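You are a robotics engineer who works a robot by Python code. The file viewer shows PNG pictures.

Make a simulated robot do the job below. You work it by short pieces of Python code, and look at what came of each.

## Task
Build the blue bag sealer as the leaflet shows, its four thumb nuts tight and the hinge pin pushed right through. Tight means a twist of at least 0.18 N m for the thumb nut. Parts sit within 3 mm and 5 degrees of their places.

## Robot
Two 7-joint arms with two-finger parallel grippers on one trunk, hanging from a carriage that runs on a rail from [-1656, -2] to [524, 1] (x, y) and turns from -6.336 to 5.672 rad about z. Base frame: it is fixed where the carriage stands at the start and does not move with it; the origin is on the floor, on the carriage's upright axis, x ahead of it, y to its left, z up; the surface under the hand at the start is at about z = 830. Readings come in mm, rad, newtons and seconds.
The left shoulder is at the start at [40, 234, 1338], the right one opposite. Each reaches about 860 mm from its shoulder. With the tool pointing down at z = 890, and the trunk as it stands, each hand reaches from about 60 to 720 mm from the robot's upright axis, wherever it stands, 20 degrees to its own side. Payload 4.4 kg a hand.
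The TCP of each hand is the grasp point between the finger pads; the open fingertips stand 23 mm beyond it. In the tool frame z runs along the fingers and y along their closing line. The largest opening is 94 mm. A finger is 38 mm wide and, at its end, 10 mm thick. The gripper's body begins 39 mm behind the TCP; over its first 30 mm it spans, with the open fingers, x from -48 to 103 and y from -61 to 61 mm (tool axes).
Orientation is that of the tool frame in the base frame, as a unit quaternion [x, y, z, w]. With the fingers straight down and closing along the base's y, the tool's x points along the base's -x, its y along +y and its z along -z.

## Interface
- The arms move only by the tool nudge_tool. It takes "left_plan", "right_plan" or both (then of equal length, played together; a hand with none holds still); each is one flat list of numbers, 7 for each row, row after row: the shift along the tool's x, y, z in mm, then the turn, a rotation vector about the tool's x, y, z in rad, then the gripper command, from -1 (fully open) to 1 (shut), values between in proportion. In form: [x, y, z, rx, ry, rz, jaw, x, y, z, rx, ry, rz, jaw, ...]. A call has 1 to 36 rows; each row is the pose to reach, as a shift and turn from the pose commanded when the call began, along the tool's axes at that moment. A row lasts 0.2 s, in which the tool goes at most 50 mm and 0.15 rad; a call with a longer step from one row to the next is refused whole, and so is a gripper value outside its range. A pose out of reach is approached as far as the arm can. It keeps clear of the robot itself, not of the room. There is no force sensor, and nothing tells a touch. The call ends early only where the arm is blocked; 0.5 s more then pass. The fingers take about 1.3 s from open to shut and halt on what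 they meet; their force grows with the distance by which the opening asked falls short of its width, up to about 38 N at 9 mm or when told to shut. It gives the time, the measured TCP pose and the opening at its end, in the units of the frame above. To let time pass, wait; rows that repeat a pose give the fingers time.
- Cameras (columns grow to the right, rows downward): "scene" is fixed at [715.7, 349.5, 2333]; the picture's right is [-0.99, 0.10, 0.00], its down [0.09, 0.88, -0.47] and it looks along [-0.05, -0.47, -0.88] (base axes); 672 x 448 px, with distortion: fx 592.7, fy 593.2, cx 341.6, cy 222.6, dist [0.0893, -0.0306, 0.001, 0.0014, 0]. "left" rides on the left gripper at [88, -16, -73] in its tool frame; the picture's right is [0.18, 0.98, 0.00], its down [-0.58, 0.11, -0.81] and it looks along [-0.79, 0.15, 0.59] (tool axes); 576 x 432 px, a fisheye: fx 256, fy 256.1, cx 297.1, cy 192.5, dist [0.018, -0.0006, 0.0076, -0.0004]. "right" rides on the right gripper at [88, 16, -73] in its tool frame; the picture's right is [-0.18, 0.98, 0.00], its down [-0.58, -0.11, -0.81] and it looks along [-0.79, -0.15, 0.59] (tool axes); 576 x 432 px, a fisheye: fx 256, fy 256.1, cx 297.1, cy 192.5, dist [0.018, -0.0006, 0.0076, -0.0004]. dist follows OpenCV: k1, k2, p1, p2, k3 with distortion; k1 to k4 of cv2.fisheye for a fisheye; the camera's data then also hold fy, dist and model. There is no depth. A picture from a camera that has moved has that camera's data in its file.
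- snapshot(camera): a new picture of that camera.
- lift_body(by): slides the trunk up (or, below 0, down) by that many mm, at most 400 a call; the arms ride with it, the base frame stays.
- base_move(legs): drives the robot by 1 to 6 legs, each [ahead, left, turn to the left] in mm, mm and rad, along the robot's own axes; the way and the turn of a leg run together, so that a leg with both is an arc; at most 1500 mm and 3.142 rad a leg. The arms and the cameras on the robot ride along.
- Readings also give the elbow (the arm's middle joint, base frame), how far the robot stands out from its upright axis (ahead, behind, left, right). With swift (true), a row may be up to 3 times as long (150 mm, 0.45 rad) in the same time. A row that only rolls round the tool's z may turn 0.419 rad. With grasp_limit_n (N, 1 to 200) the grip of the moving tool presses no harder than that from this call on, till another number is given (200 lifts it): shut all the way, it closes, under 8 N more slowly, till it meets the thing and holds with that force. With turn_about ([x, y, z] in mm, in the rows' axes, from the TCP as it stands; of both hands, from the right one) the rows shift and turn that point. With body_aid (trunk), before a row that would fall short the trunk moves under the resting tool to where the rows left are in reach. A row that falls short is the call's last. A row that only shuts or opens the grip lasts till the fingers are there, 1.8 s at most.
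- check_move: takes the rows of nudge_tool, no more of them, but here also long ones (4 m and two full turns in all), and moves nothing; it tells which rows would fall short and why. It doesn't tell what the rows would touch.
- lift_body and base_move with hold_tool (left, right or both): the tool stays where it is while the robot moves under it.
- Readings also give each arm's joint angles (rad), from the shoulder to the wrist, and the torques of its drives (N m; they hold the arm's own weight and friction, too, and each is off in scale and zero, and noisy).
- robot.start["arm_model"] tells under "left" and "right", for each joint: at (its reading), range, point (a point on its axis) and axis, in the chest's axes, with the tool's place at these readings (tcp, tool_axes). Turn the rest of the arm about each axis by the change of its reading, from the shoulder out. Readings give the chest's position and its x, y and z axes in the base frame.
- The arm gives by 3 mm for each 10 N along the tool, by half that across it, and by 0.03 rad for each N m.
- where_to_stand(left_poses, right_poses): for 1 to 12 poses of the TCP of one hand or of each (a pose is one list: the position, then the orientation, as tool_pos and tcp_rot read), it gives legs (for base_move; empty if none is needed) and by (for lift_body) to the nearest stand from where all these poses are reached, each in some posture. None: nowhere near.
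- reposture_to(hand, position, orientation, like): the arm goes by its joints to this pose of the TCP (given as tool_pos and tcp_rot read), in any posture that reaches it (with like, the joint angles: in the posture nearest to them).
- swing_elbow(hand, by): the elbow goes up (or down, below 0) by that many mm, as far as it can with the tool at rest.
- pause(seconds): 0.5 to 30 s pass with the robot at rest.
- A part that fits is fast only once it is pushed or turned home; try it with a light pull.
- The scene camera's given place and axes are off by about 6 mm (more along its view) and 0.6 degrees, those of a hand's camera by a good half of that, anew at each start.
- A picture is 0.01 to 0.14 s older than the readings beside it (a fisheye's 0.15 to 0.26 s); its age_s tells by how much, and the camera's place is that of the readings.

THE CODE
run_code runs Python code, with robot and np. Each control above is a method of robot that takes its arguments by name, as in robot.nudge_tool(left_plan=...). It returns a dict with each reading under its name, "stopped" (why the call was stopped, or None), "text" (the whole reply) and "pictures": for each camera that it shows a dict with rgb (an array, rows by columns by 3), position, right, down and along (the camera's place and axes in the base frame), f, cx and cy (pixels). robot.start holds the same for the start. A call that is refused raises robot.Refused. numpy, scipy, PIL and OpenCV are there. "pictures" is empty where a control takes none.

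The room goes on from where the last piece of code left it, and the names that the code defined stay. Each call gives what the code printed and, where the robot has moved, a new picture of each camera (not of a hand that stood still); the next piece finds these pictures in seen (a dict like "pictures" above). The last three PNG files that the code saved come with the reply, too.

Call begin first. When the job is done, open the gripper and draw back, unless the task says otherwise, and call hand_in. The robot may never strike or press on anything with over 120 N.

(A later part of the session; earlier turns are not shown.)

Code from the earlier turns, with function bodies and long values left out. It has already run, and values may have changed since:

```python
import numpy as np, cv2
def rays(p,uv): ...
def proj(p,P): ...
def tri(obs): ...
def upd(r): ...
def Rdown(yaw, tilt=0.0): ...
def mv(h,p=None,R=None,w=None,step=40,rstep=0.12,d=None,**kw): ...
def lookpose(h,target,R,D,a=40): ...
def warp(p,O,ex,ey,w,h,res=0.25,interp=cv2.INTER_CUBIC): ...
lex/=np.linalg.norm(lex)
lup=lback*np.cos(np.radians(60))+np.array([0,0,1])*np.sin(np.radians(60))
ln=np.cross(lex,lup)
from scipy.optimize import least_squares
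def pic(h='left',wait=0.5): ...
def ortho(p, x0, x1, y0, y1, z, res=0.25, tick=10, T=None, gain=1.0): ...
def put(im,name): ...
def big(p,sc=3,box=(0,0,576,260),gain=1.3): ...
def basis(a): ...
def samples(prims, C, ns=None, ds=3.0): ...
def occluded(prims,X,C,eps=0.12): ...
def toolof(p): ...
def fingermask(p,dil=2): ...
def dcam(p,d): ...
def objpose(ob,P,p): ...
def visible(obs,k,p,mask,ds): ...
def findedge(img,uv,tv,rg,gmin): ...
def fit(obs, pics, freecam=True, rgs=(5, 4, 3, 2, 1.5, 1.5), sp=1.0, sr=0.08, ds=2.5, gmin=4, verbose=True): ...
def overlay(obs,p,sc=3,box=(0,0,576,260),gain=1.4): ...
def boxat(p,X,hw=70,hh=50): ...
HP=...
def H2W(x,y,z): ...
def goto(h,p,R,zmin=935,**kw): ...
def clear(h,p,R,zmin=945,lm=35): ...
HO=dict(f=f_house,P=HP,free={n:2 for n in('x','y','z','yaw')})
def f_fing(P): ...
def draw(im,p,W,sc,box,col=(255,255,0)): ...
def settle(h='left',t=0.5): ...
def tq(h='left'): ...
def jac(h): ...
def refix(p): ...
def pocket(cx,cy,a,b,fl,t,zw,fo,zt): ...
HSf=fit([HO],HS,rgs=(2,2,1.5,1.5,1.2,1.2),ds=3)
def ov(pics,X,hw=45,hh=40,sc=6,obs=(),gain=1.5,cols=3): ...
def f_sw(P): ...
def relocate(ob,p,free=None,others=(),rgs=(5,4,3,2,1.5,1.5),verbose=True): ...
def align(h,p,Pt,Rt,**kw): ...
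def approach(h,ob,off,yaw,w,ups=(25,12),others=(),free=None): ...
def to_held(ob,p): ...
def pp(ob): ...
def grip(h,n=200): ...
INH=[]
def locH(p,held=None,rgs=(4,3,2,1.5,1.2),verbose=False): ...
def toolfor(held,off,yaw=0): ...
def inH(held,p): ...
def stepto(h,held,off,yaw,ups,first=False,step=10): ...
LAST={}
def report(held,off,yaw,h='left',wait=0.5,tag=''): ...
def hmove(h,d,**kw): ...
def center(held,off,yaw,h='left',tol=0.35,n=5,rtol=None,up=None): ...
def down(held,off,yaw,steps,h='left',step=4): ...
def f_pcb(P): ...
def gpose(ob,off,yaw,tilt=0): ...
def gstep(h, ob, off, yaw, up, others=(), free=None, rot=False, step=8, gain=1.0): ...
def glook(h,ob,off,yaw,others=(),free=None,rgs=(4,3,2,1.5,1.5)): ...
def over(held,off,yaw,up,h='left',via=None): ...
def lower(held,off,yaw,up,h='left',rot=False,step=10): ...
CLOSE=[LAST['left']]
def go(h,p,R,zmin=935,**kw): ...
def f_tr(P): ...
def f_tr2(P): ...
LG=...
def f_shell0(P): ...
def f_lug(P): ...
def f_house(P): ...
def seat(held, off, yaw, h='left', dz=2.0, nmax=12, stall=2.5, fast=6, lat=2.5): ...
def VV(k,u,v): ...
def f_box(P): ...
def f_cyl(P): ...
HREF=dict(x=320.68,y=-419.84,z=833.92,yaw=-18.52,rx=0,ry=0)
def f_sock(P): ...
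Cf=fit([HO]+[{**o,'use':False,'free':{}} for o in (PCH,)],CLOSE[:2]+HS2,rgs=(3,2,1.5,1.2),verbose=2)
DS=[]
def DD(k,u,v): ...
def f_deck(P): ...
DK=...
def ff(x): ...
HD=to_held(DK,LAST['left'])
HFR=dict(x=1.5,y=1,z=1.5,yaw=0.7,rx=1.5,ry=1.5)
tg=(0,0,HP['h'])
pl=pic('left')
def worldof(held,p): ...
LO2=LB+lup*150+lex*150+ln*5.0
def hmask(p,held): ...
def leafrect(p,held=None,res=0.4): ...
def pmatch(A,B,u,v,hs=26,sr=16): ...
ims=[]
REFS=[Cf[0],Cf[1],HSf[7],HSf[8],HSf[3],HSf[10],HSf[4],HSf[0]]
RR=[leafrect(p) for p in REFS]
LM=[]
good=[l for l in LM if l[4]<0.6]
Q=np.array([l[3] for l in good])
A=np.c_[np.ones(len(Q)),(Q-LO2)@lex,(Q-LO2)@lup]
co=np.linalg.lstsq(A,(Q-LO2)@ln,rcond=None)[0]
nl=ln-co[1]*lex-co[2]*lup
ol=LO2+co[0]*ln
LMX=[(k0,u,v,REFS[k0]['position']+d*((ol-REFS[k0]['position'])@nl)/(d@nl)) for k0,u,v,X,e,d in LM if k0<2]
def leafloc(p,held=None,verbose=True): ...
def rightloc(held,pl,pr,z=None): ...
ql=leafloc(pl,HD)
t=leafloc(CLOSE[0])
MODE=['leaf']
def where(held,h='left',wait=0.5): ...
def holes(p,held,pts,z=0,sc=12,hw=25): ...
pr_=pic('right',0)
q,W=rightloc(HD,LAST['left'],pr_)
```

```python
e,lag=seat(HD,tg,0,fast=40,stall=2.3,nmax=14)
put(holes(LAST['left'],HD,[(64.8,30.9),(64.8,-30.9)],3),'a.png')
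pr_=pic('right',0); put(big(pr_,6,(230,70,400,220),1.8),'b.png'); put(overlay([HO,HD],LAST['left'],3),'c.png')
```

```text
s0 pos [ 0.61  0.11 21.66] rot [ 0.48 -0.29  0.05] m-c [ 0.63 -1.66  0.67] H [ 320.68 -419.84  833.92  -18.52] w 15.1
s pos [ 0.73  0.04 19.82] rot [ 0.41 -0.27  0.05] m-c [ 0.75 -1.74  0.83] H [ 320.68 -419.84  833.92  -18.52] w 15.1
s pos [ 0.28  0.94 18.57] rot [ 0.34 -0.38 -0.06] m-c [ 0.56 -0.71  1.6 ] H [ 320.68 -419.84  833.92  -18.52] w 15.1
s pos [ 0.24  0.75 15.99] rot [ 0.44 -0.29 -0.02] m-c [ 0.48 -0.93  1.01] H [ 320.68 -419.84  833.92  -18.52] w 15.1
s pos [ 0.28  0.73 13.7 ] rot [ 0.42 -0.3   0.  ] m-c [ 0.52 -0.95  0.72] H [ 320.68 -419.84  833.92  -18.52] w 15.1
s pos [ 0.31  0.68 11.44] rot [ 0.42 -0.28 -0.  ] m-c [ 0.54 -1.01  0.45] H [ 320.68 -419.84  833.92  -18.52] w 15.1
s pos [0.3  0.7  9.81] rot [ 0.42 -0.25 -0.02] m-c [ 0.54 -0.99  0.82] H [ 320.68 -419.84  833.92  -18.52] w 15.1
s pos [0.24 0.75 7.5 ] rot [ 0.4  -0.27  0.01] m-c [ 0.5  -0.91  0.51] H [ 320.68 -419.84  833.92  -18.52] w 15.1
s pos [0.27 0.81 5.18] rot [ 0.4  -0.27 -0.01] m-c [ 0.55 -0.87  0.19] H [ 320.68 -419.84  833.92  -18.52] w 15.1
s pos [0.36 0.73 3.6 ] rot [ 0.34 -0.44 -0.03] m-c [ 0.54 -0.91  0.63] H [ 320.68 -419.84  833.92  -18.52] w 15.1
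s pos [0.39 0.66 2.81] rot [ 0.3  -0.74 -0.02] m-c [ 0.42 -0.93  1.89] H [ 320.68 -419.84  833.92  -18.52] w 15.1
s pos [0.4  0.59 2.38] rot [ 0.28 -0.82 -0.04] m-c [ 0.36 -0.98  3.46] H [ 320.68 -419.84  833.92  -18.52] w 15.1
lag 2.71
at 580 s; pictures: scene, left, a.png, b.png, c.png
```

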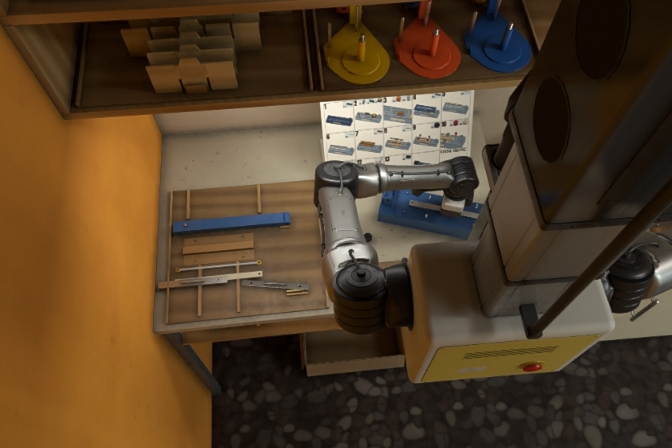

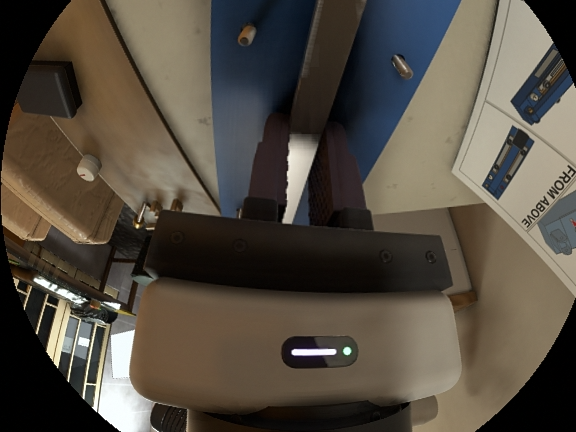

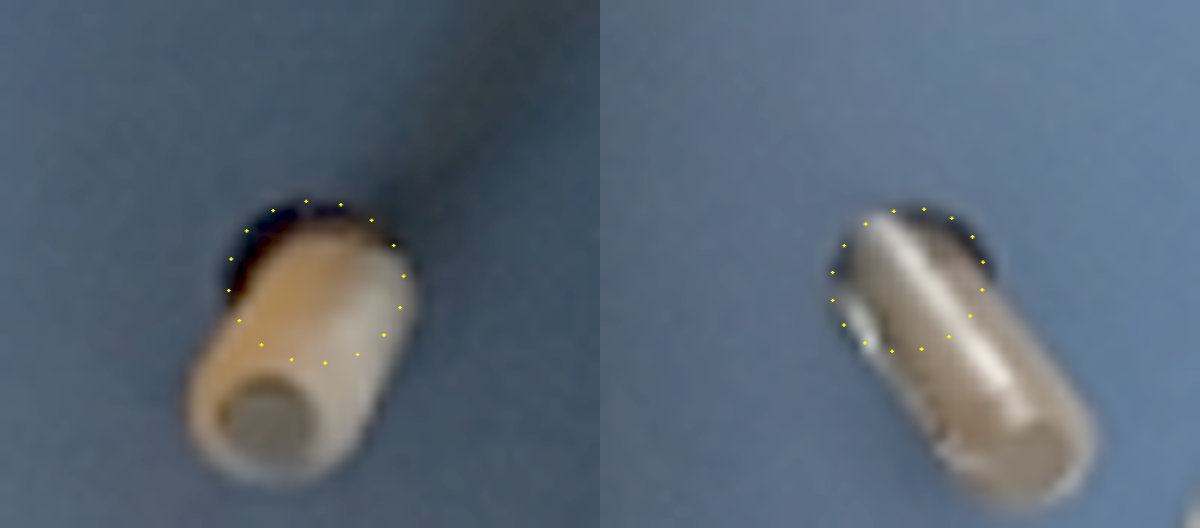

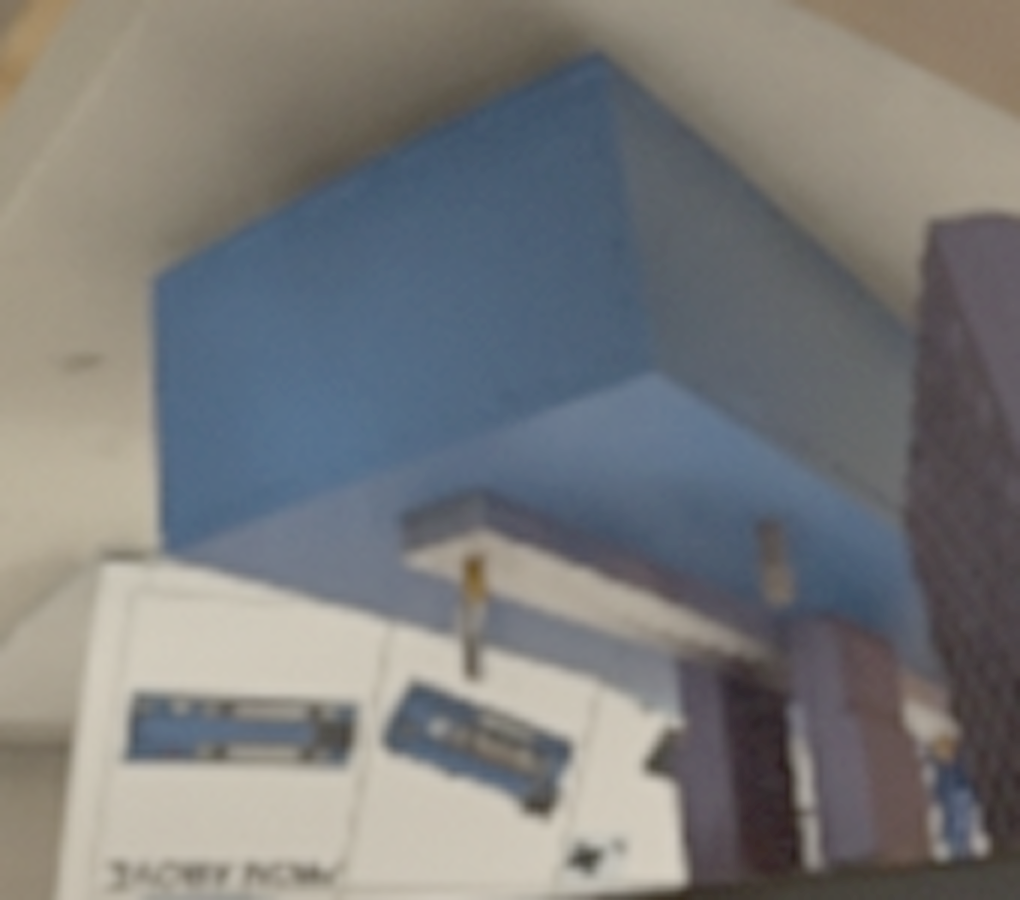

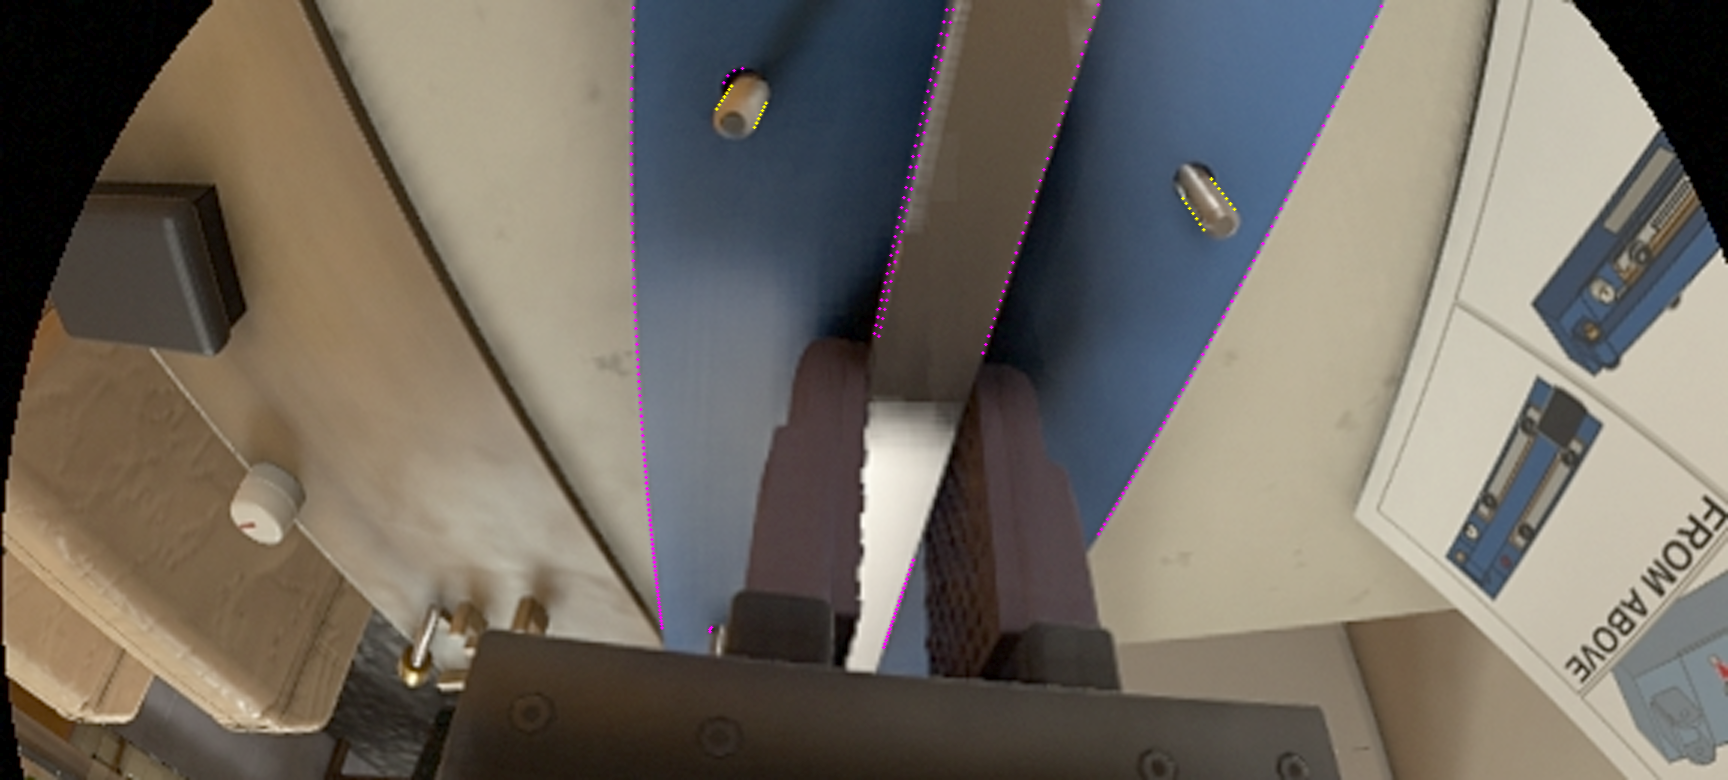

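```python
hmove('left',[0,0,1.5]); report(HD,tg,0)
for i in range(4):
    hmove('left',[-0.7,-0.25,0]); e,rr=report(HD,tg,0)
    if e[2]<1.9: break
e,lag=seat(HD,tg,0,fast=40,stall=2.3,nmax=4,dz=1.5)
put(holes(LAST['left'],HD,[(64.8,30.9),(64.8,-30.9)],3),'a.png')
```

```text
pos [0.39 0.59 2.35] rot [ 0.29 -0.82 -0.04] m-c [ 0.36 -0.99  1.94] H [ 320.68 -419.84  833.92  -18.52] w 15.1
 pos [0.38 0.56 2.33] rot [ 0.3  -0.81 -0.04] m-c [ 1.09 -1.    1.91] H [ 320.68 -419.84  833.92  -18.52] w 15.1
 pos [0.23 0.61 2.52] rot [ 0.36 -0.85  0.02] m-c [ 1.68 -0.91  2.11] H [ 320.68 -419.84  833.92  -18.52] w 15.1
 pos [-0.1   0.28  2.32] rot [ 0.31 -0.93  0.2 ] m-c [ 1.98 -1.04  1.93] H [ 320.68 -419.84  833.92  -18.52] w 15.1
 pos [-1.12 -0.17  0.69] rot [ 0.4  -0.17  0.04] m-c [ 1.95 -1.31  0.19] H [ 320.68 -419.84  833.92  -18.52] w 15.1
s0 pos [-1.12 -0.17  0.7 ] rot [ 0.4  -0.17  0.04] m-c [ 1.95 -1.3   0.19] H [ 320.68 -419.84  833.92  -18.52] w 15.1
s pos [-1.2  -0.28  0.74] rot [ 0.39 -0.18 -0.  ] m-c [ 1.83 -1.39  1.73] H [ 320.68 -419.84  833.92  -18.52] w 15.1
s pos [-1.16 -0.46  0.34] rot [ 0.33 -0.06 -0.13] m-c [ 1.87 -1.57  2.82] H [ 320.68 -419.84  833.92  -18.52] w 15.1
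lag 2.64
at 587 s; pictures: scene, a.png
```

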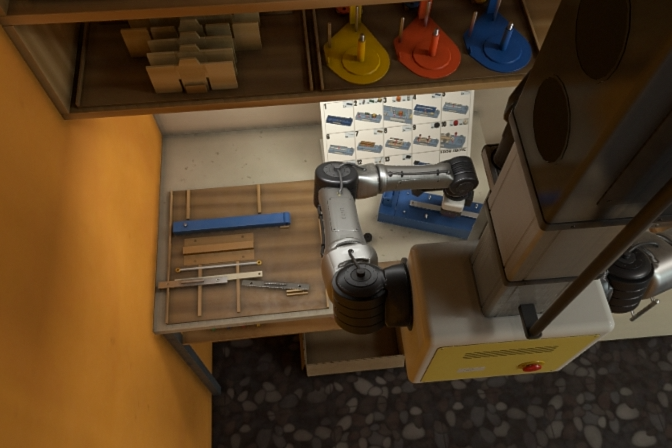

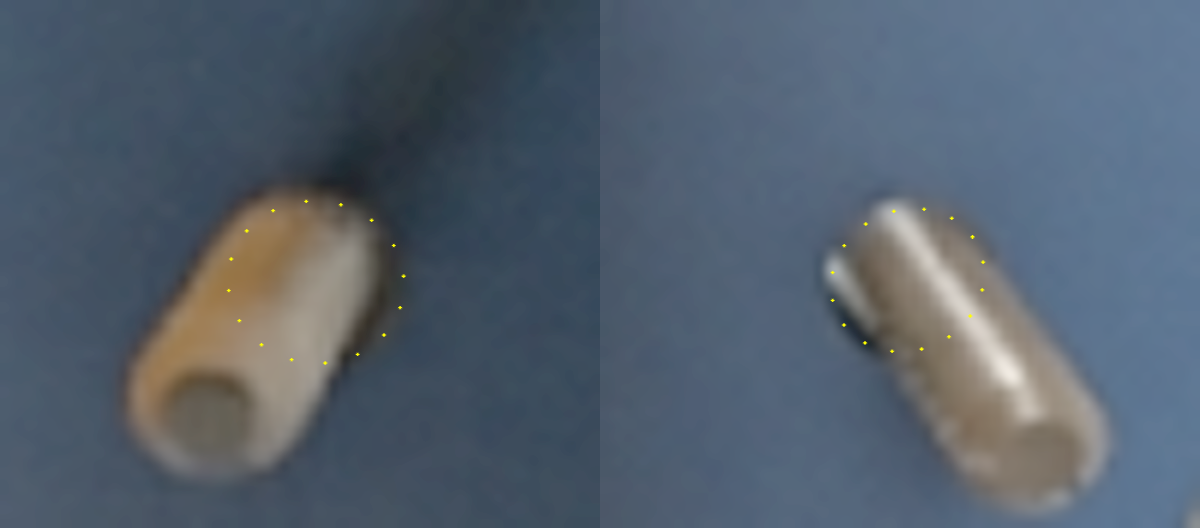

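```python
hmove('left',[1.6,0.4,2.3]); report(HD,tg,0)
mv('left',w=28); upd(robot.pause(seconds=0.5)); mv('left',d=[0,0,20],step=8); mv('left',d=[0,0,60],w=94)
MODE[0]='house'
PARK=(np.array([60,-290,1020.]),Rdown(-65,-10))
go('right',*PARK,zmin=880)
V=[]
for yaw,tl,tg_,D in ((-170,5,(60,0,50),215),(-108,20,(10,0,50),215),(-108,-12,(100,0,50),220),(-50,5,(40,0,50),215),(-100,0,(-50,0,50),215)):
    Rk=Rdown(yaw,tl)
    if goto('left',lookpose('left',H2W(*tg_),Rk,D,30),Rk,940): V.append(pic())
DKH=dict(f=f_deck,on=HO,P={**DK['P'],'x':-0.8,'y':0,'z':HP['h'],'yaw':0,'rx':0,'ry':0},ds=3)
def f_house2(P):
    w=P['w']; h=P['h']
    pr=[('box',P['x0'],P['xb'],-w,w,0,h,''),('seg',(P['x0'],w,0),(P['x0'],w,h)),('seg',(P['x0'],-w,0),(P['x0'],-w,h)),('rect',P['x0'],P['x1'],-w,w,0),
        ('box',P['xb'],P['x1'],-w,w,0,P['hb'],'t'),('seg',(P['x1'],w,0),(P['x1'],w,P['hb'])),('seg',(P['x1'],-w,0),(P['x1'],-w,P['hb']))]
    for sy in(-1,1):
        for sx in(-1,1): pr+=[('cyl',(sx*P['sx'],sy*P['sy'],h+4),'z',P['sr'],P['sh']-h-5.5,'v'),('circ',(sx*P['sx'],sy*P['sy'],P['sh']),'z',1.45)]
    return pr+f_lug(LG['P'])
HO['f']=f_house2; HP.update(HREF); HP['sh']=68; HO['free']=dict(sh=2,sr=0.5,sx=.3,sy=.3)
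DKH['free']=dict(x=1,y=1,z=1,yaw=.5,rx=.5,ry=.5,px=1,gx=1,gy=1,gh=1,bh=1,x0=1,x1=1)
VD=fit([HO,DKH],V,rgs=(3,2,1.5,1.5),verbose=2); HO['free']={}
put(np.vstack([overlay([HO,DKH],VD[k],3) for k in (1,2)]),'a.png'); put(np.vstack([big(VD[k],3) for k in (2,4)]),'b.png')
```

```text
pos [-0.44 -0.03  0.85] rot [ 0.43 -0.26  0.07] m-c [ 0.94 -1.26  1.06] H [ 320.68 -419.84  833.92  -18.52] w 15.1
fit n=3880 med=0.18 sh=66.64(0.16) sr=2.25(0.06) sx=64.68(0.07) sy=30.48(0.07) x=-0.14(0.09) y=-0.44(0.07) z=48.24(0.14) yaw=0.18(0.03) rx=0.26(0.08) ry=0.13(0.06) px=107.81(0.15) gx=124.94(0.14) gy=30.77(0.11) gh=6.78(0.20) bh=7.55(0.08) x0=-129.45(0.14) x1=149.63(0.47)
  cam 0 [-0.13  0.11 -0.17 -0.04  0.11  0.24]
  cam 1 [-0.05  0.16  0.45 -0.03 -0.03  0.09]
  cam 2 [-1.16  1.03 -0.2   0.14 -0.01  0.07]
  cam 3 [-0.27  0.09  0.29 -0.    0.01  0.17]
  cam 4 [-0.13  0.34  0.55 -0.05 -0.02  0.04]
at 604 s; pictures: scene, right, left, a.png, b.png
```

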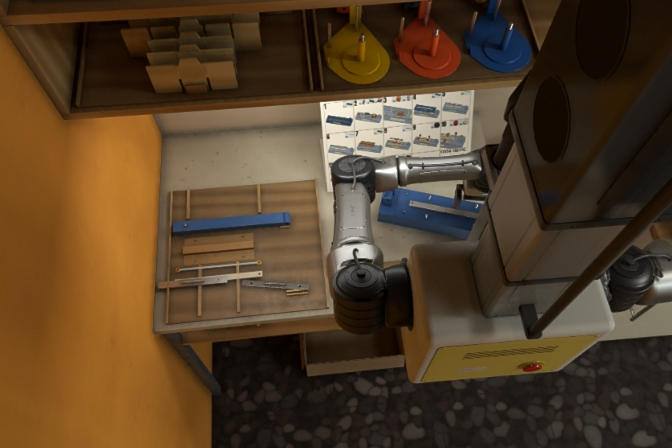

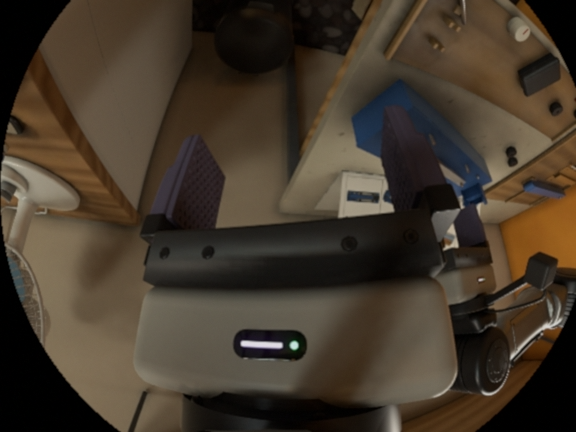

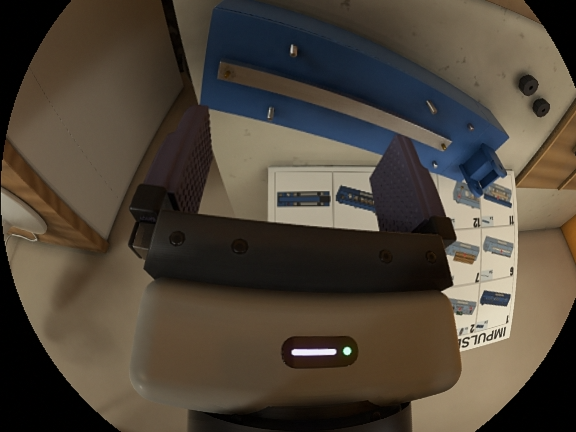

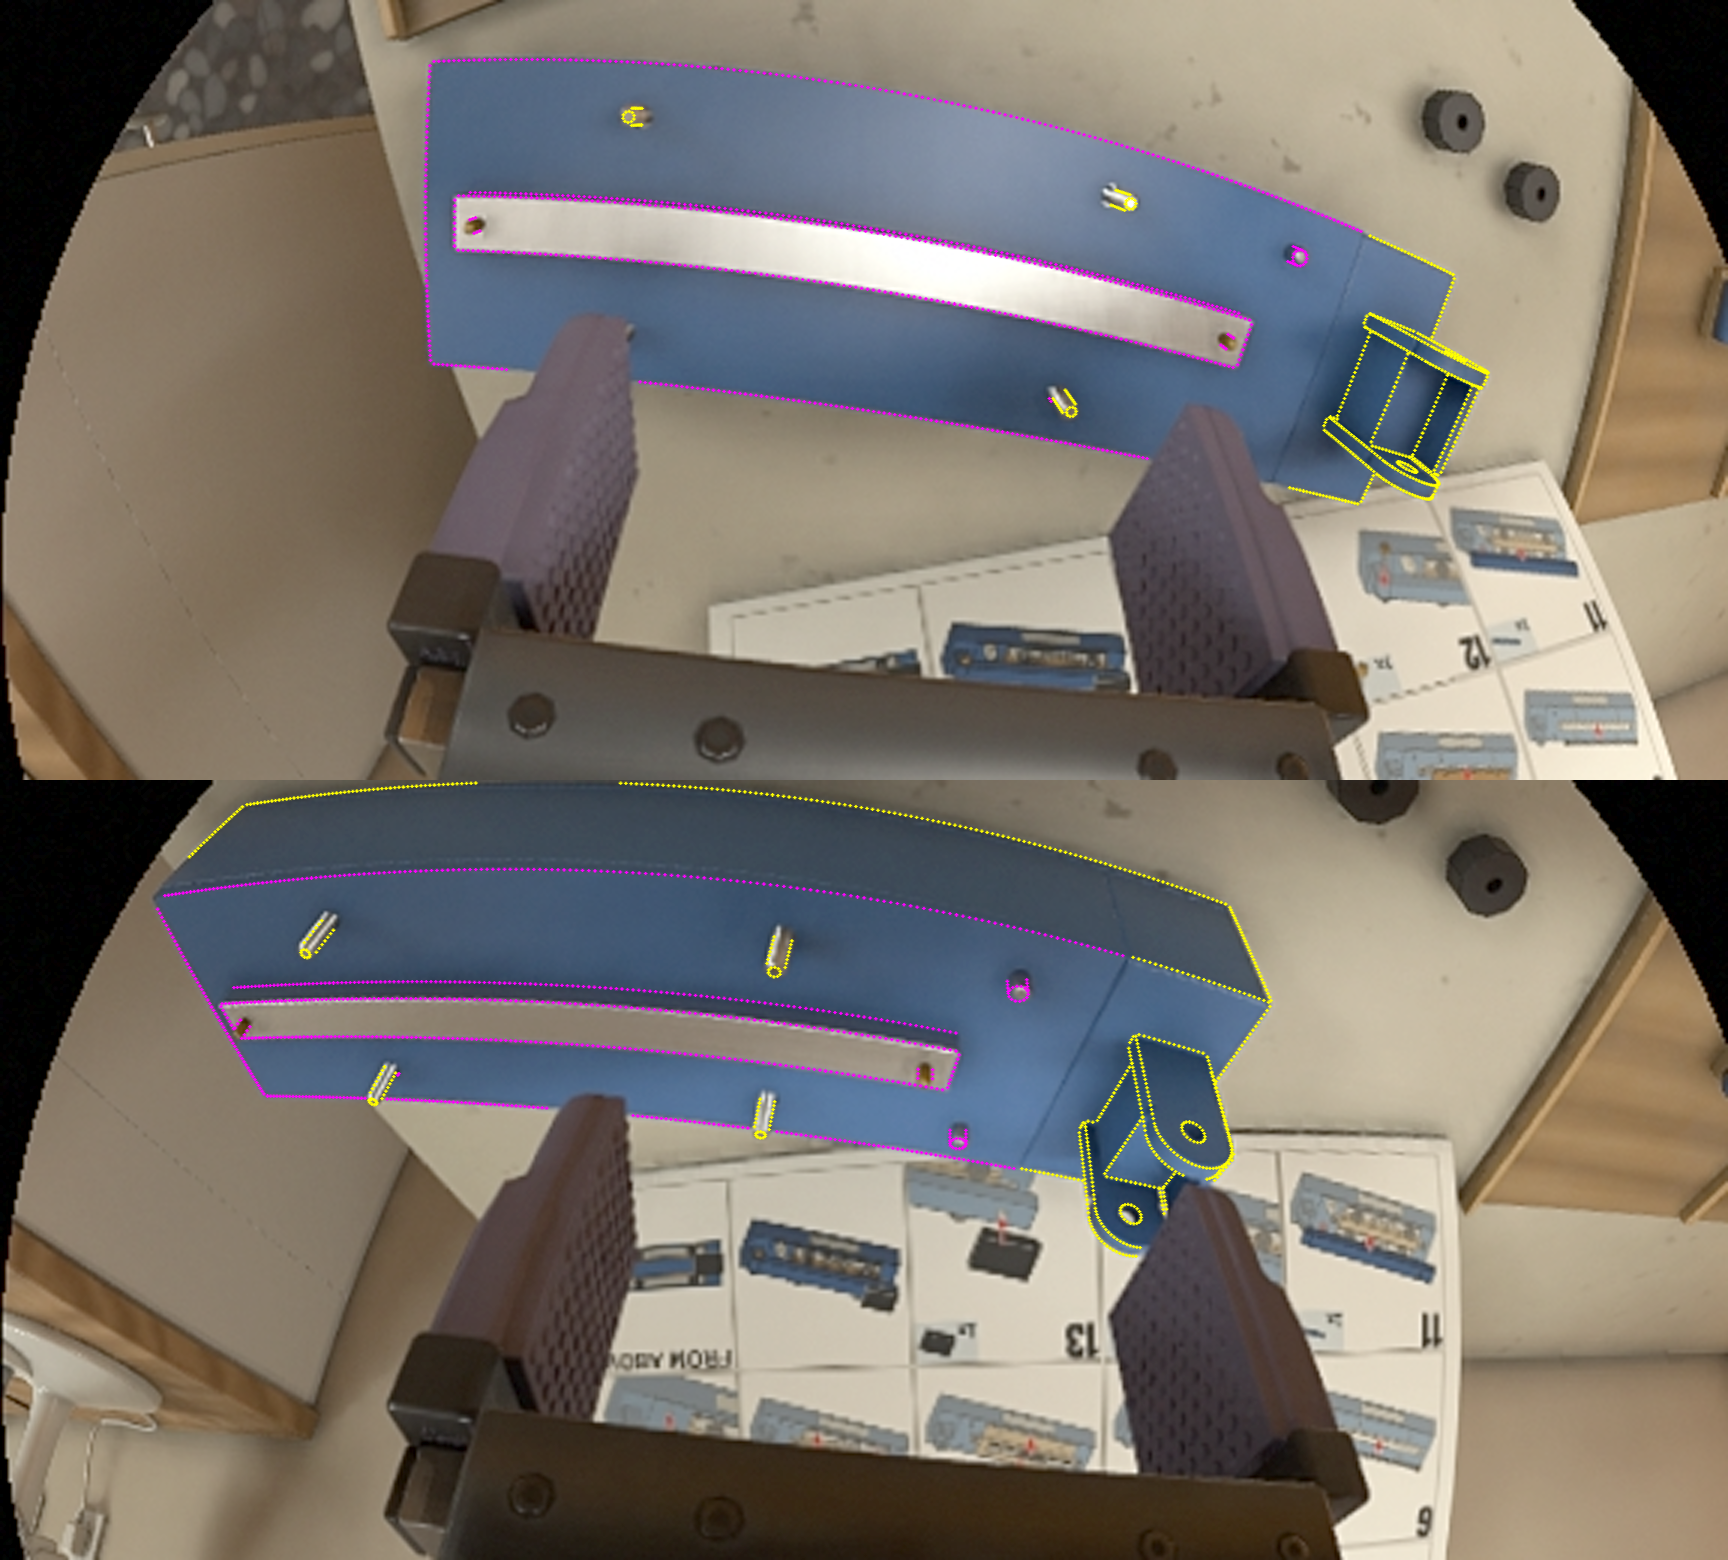

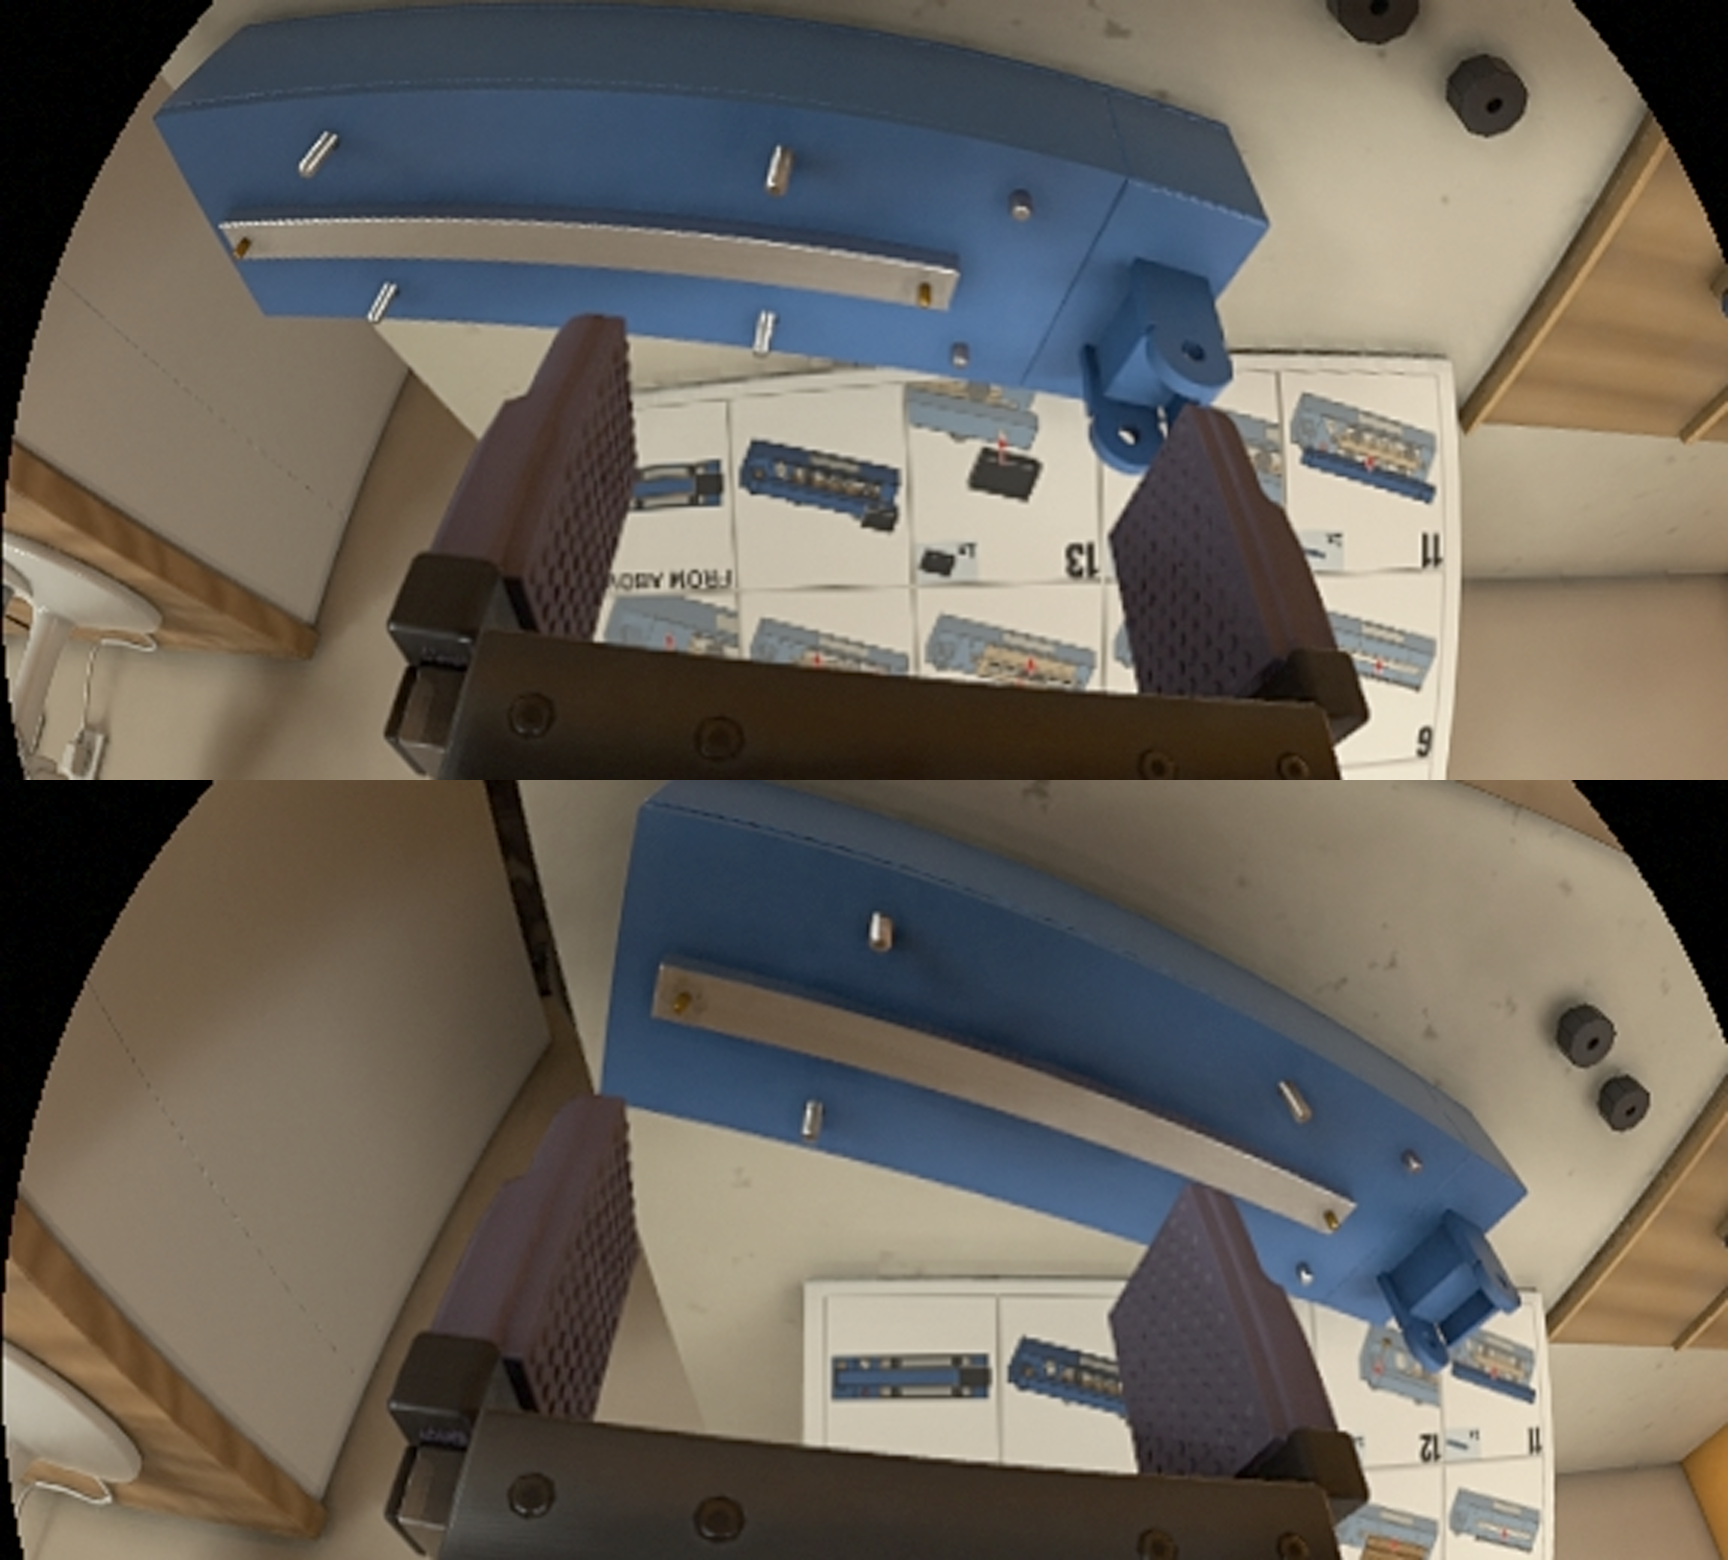

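```python
import inspect
from PIL import Image
s=robot.snapshot(camera='scene')
p=s['pictures']['scene']
Image.fromarray(p['rgb']).resize((1344,896),Image.LANCZOS).save('scene.png')
```

```text
save (img, name, scale=1, box=None)
Kof (p)
Rof (p)
rays (p, uv)
unproj (p, uv, z)
proj (p, P)
tri (obs)
A2 (u, v)
meas (h, r=None)
resync (h=None)
upd (r)
Rdown (yaw, tilt=0.0)
fk (h, q, allp=False, r=None)
jaw_of (w)
mkrows (h, way, step=40, rstep=0.12)
torows (h, poses)
play (h, poses, **kw)
chk (h, p, R)
stat (h=None)
lookpose (h, target, R, D, a=40)
snap (c)
warp (p, O, ex, ey, w, h, res=0.25, interp=2)
cell (i, j)
cellimg (p, i, j, res=0.16)
merge (imgs, sharp=1.0, sig=3)
flat (m)
shoot (i, j, R, D, a=40, off=(0, 0, 0), n=9)
cimg (i, j, res=0.1)
gpts (h, w=94)
clear (h, p, R, zmin=945, lm=35)
least_squares (fun, x0, jac='2-point', bounds=(-inf, inf), method='trf', ftol=1e-08, xtol=1e-08, gtol=1e-08, x_scale=None, loss='linear', f_scale=1.0, diff_step=None, tr_solver=None, tr_options=None, jac_sparsity=None, max_nfev=None, verbose=0, args=(), kwargs=None, callback=None, workers=None)
gmask (h)
hp (a, s1=1.2, s2=12)
subpk (c)
match_plane (pics, O, ex, ey, W, H, res=0.5, hs=28, sr=20, thr=0.8, stride=44)
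withpose (p, t, Rc)
calib (pics, obs, pts, M0, O, ex, ey, src='cmd', sp=0.6, sr=0.002)
mount0 (pics)
fix (p)
pic (h='left', wait=0.5)
ortho (p, x0, x1, y0, y1, z, res=0.25, tick=10, T=None, gain=1.0)
put (im, name)
big (p, sc=3, box=(0, 0, 576, 260), gain=1.3)
U (u, v, sc=3, o=(0, 0))
T3 (*a)
Rz (d)
pose_of (P)
basis (a)
samples (prims, C, ns=None, ds=3.0)
occluded (prims, X, C, eps=0.12)
toolof (p)
fingermask (p, dil=2)
dcam (p, d)
objpose (ob, P, p)
visible (obs, k, p, mask, ds)
findedge (img, uv, tv, rg, gmin)
fit (obs, pics, freecam=True, rgs=(5, 4, 3, 2, 1.5, 1.5), sp=1.0, sr=0.08, ds=2.5, gmin=4, verbose=True)
overlay (obs, p, sc=3, box=(0, 0, 576, 260), gain=1.4)
boxat (p, X, hw=70, hh=50)
f_house (P)
H2W (x, y, z)
goto (h, p, R, zmin=935, **kw)
f_fing (P)
draw (im, p, W, sc, box, col=(255, 255, 0))
ff (x)
settle (h='left', t=0.5)
tq (h='left')
jac (h)
refix (p)
pocket (cx, cy, a, b, fl, t, zw, fo, zt)
f_shell (P)
ov (pics, X, hw=45, hh=40, sc=6, obs=(), gain=1.5, cols=3)
f_sw (P)
relocate (ob, p, free=None, others=(), rgs=(5, 4, 3, 2, 1.5, 1.5), verbose=True)
gpose (ob, off, yaw, tilt=0)
align (h, p, Pt, Rt, **kw)
approach (h, ob, off, yaw, w, ups=(25, 12), others=(), free=None)
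to_held (ob, p)
pp (ob)
grip (h, n=200)
locH (p, held=None, rgs=(4, 3, 2, 1.5, 1.2), verbose=False)
toolfor (held, off, yaw=0)
inH (held, p)
stepto (h, held, off, yaw, ups, first=False, step=10)
where (held, h='left', wait=0.5)
report (held, off, yaw, h='left', wait=0.5, tag='')
hmove (h, d, **kw)
center (held, off, yaw, h='left', tol=0.35, n=5, rtol=None, up=None)
down (held, off, yaw, steps, h='left', step=4)
f_pcb (P)
f_tr (P)
gstep (h, ob, off, yaw, up, others=(), free=None, rot=False, step=8, gain=1.0)
glook (h, ob, off, yaw, others=(), free=None, rgs=(4, 3, 2, 1.5, 1.5))
over (held, off, yaw, up, h='left', via=None)
lower (held, off, yaw, up, h='left', rot=False, step=10)
go (h, p, R, zmin=935, **kw)
f_tr2 (P)
f_lug (P)
f_shell0 (P)
f_shell_old (P)
seat (held, off, yaw, h='left', dz=2.0, nmax=12, stall=2.5, fast=6, lat=2.5)
VV (k, u, v)
f_box (P)
f_cyl (P)
f_sock (P)
DD (k, u, v)
f_deck (P)
worldof (held, p)
hmask (p, held)
leafrect (p, held=None, res=0.4)
pmatch (A, B, u, v, hs=26, sr=16)
leafloc (p, held=None, verbose=True)
rightloc (held, pl, pr, z=None)
holes (p, held, pts, z=0, sc=12, hw=25)
f_house2 (P)
at 604 s; pictures: scene.png
```

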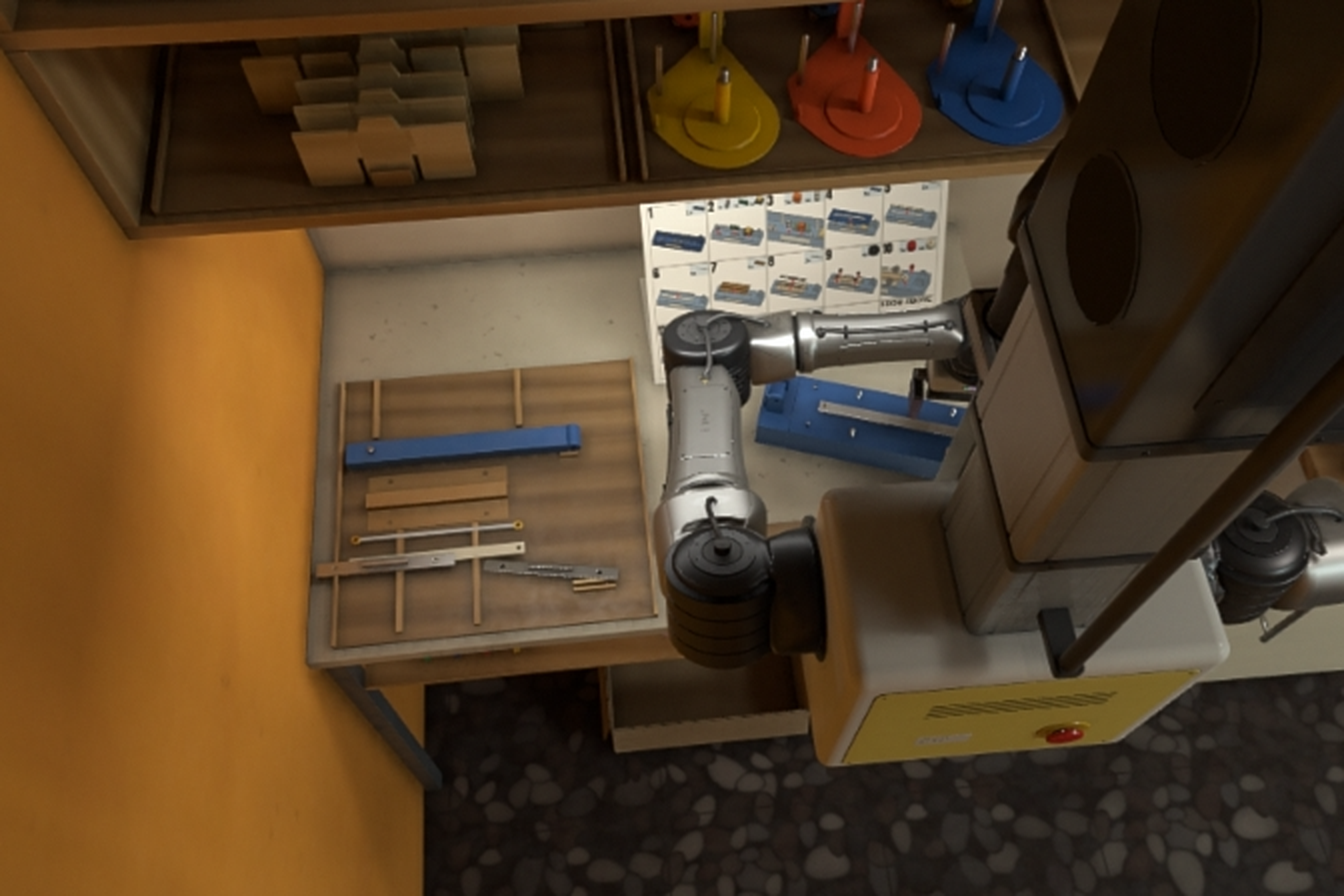

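```python
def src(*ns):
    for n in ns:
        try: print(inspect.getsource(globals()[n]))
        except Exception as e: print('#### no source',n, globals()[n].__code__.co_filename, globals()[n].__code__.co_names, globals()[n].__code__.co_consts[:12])
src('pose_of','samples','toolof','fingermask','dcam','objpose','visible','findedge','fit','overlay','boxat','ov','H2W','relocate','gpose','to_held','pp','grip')
```

```text
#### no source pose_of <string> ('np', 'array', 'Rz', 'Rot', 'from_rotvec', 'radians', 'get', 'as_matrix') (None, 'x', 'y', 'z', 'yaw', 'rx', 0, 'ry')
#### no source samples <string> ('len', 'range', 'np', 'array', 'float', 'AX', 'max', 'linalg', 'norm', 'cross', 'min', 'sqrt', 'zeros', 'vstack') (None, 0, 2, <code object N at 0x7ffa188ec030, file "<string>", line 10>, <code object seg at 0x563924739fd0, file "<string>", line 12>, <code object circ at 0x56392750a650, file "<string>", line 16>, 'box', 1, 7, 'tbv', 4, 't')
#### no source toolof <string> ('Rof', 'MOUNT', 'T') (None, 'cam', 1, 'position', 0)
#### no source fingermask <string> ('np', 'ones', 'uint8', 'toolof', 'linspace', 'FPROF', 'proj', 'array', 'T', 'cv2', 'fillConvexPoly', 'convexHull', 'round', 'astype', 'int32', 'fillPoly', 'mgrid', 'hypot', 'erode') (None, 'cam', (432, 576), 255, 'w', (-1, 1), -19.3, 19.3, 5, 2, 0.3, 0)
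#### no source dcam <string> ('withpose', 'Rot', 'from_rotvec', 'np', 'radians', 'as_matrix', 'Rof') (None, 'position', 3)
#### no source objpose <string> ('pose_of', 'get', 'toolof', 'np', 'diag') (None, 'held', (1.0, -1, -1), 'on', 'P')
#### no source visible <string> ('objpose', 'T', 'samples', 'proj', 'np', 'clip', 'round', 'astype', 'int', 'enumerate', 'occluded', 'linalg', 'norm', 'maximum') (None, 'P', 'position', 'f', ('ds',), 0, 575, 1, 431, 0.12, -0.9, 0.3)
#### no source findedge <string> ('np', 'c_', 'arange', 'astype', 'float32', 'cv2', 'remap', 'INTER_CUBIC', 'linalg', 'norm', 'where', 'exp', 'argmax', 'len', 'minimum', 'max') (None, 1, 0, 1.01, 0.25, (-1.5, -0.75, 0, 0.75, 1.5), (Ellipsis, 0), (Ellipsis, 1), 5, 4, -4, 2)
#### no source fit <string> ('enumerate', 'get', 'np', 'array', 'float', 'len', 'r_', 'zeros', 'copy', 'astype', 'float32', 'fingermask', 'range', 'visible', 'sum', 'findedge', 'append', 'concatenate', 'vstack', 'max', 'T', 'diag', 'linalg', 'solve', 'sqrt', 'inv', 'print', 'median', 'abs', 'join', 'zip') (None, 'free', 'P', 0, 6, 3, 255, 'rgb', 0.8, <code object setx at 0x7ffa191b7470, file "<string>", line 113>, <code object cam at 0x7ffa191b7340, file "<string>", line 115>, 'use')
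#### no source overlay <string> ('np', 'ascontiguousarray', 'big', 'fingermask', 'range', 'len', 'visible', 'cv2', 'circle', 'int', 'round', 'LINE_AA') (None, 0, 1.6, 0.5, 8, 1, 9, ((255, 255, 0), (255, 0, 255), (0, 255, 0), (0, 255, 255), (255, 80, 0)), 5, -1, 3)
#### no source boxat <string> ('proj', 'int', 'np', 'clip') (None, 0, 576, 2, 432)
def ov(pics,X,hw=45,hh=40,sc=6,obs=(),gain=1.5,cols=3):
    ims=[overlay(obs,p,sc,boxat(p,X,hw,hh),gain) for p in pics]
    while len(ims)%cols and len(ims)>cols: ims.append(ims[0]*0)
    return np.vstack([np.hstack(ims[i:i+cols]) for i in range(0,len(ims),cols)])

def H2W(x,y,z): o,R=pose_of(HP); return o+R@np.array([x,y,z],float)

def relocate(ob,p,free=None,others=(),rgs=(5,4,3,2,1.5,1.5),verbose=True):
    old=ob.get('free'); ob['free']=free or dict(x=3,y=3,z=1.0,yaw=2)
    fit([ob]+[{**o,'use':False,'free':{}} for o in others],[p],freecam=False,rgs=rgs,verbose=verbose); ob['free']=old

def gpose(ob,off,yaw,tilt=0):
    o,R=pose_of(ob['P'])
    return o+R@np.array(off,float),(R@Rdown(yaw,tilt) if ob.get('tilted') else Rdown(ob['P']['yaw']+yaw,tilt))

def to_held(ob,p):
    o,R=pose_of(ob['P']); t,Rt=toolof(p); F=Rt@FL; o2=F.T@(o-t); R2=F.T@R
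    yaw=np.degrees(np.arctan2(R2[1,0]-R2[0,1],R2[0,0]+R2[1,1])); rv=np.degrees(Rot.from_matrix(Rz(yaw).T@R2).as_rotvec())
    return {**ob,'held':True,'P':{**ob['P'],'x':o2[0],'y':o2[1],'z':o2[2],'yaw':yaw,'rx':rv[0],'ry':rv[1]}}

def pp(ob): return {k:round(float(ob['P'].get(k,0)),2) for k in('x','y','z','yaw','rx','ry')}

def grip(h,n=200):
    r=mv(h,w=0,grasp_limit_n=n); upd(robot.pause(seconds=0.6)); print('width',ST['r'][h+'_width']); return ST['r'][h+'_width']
at 604 s; pictures: none, as the robot has not moved
```

```python
print(len(DS),[np.round(p['position']) for p in DS])
put(np.vstack([np.hstack([big(DS[5],2,(0,0,576,330)),]),np.hstack([big(DS[6],2,(0,0,576,330))])]),'a.png')
put(ortho(DS[6],740,1160,-530,-220,845,res=0.35,gain=1.3),'b.png')
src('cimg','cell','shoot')
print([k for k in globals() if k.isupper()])
```

```text
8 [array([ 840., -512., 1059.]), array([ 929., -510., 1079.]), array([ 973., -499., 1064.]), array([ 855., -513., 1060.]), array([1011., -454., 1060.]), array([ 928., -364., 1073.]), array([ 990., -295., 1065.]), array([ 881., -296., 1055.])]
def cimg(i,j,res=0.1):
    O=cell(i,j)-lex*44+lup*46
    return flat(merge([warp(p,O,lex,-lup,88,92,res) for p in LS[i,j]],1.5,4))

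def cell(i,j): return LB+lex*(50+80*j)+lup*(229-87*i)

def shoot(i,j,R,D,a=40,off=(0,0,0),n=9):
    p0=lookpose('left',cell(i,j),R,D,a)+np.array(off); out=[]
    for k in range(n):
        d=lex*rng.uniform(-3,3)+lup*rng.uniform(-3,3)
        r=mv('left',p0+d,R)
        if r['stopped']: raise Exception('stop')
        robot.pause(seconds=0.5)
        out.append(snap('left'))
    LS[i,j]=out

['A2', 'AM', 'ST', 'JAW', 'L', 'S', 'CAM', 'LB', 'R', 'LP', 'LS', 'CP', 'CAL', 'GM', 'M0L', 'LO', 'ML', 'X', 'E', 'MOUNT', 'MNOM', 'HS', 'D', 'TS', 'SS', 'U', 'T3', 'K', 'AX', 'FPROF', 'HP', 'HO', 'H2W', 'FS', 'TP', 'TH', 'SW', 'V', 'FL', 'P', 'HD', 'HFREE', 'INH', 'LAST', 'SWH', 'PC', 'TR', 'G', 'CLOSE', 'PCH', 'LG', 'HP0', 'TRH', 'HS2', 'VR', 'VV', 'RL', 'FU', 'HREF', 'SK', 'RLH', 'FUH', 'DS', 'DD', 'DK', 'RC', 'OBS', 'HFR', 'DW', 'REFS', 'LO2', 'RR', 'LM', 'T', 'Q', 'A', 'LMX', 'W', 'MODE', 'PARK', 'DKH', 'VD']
at 604 s; pictures: a.png, b.png
```

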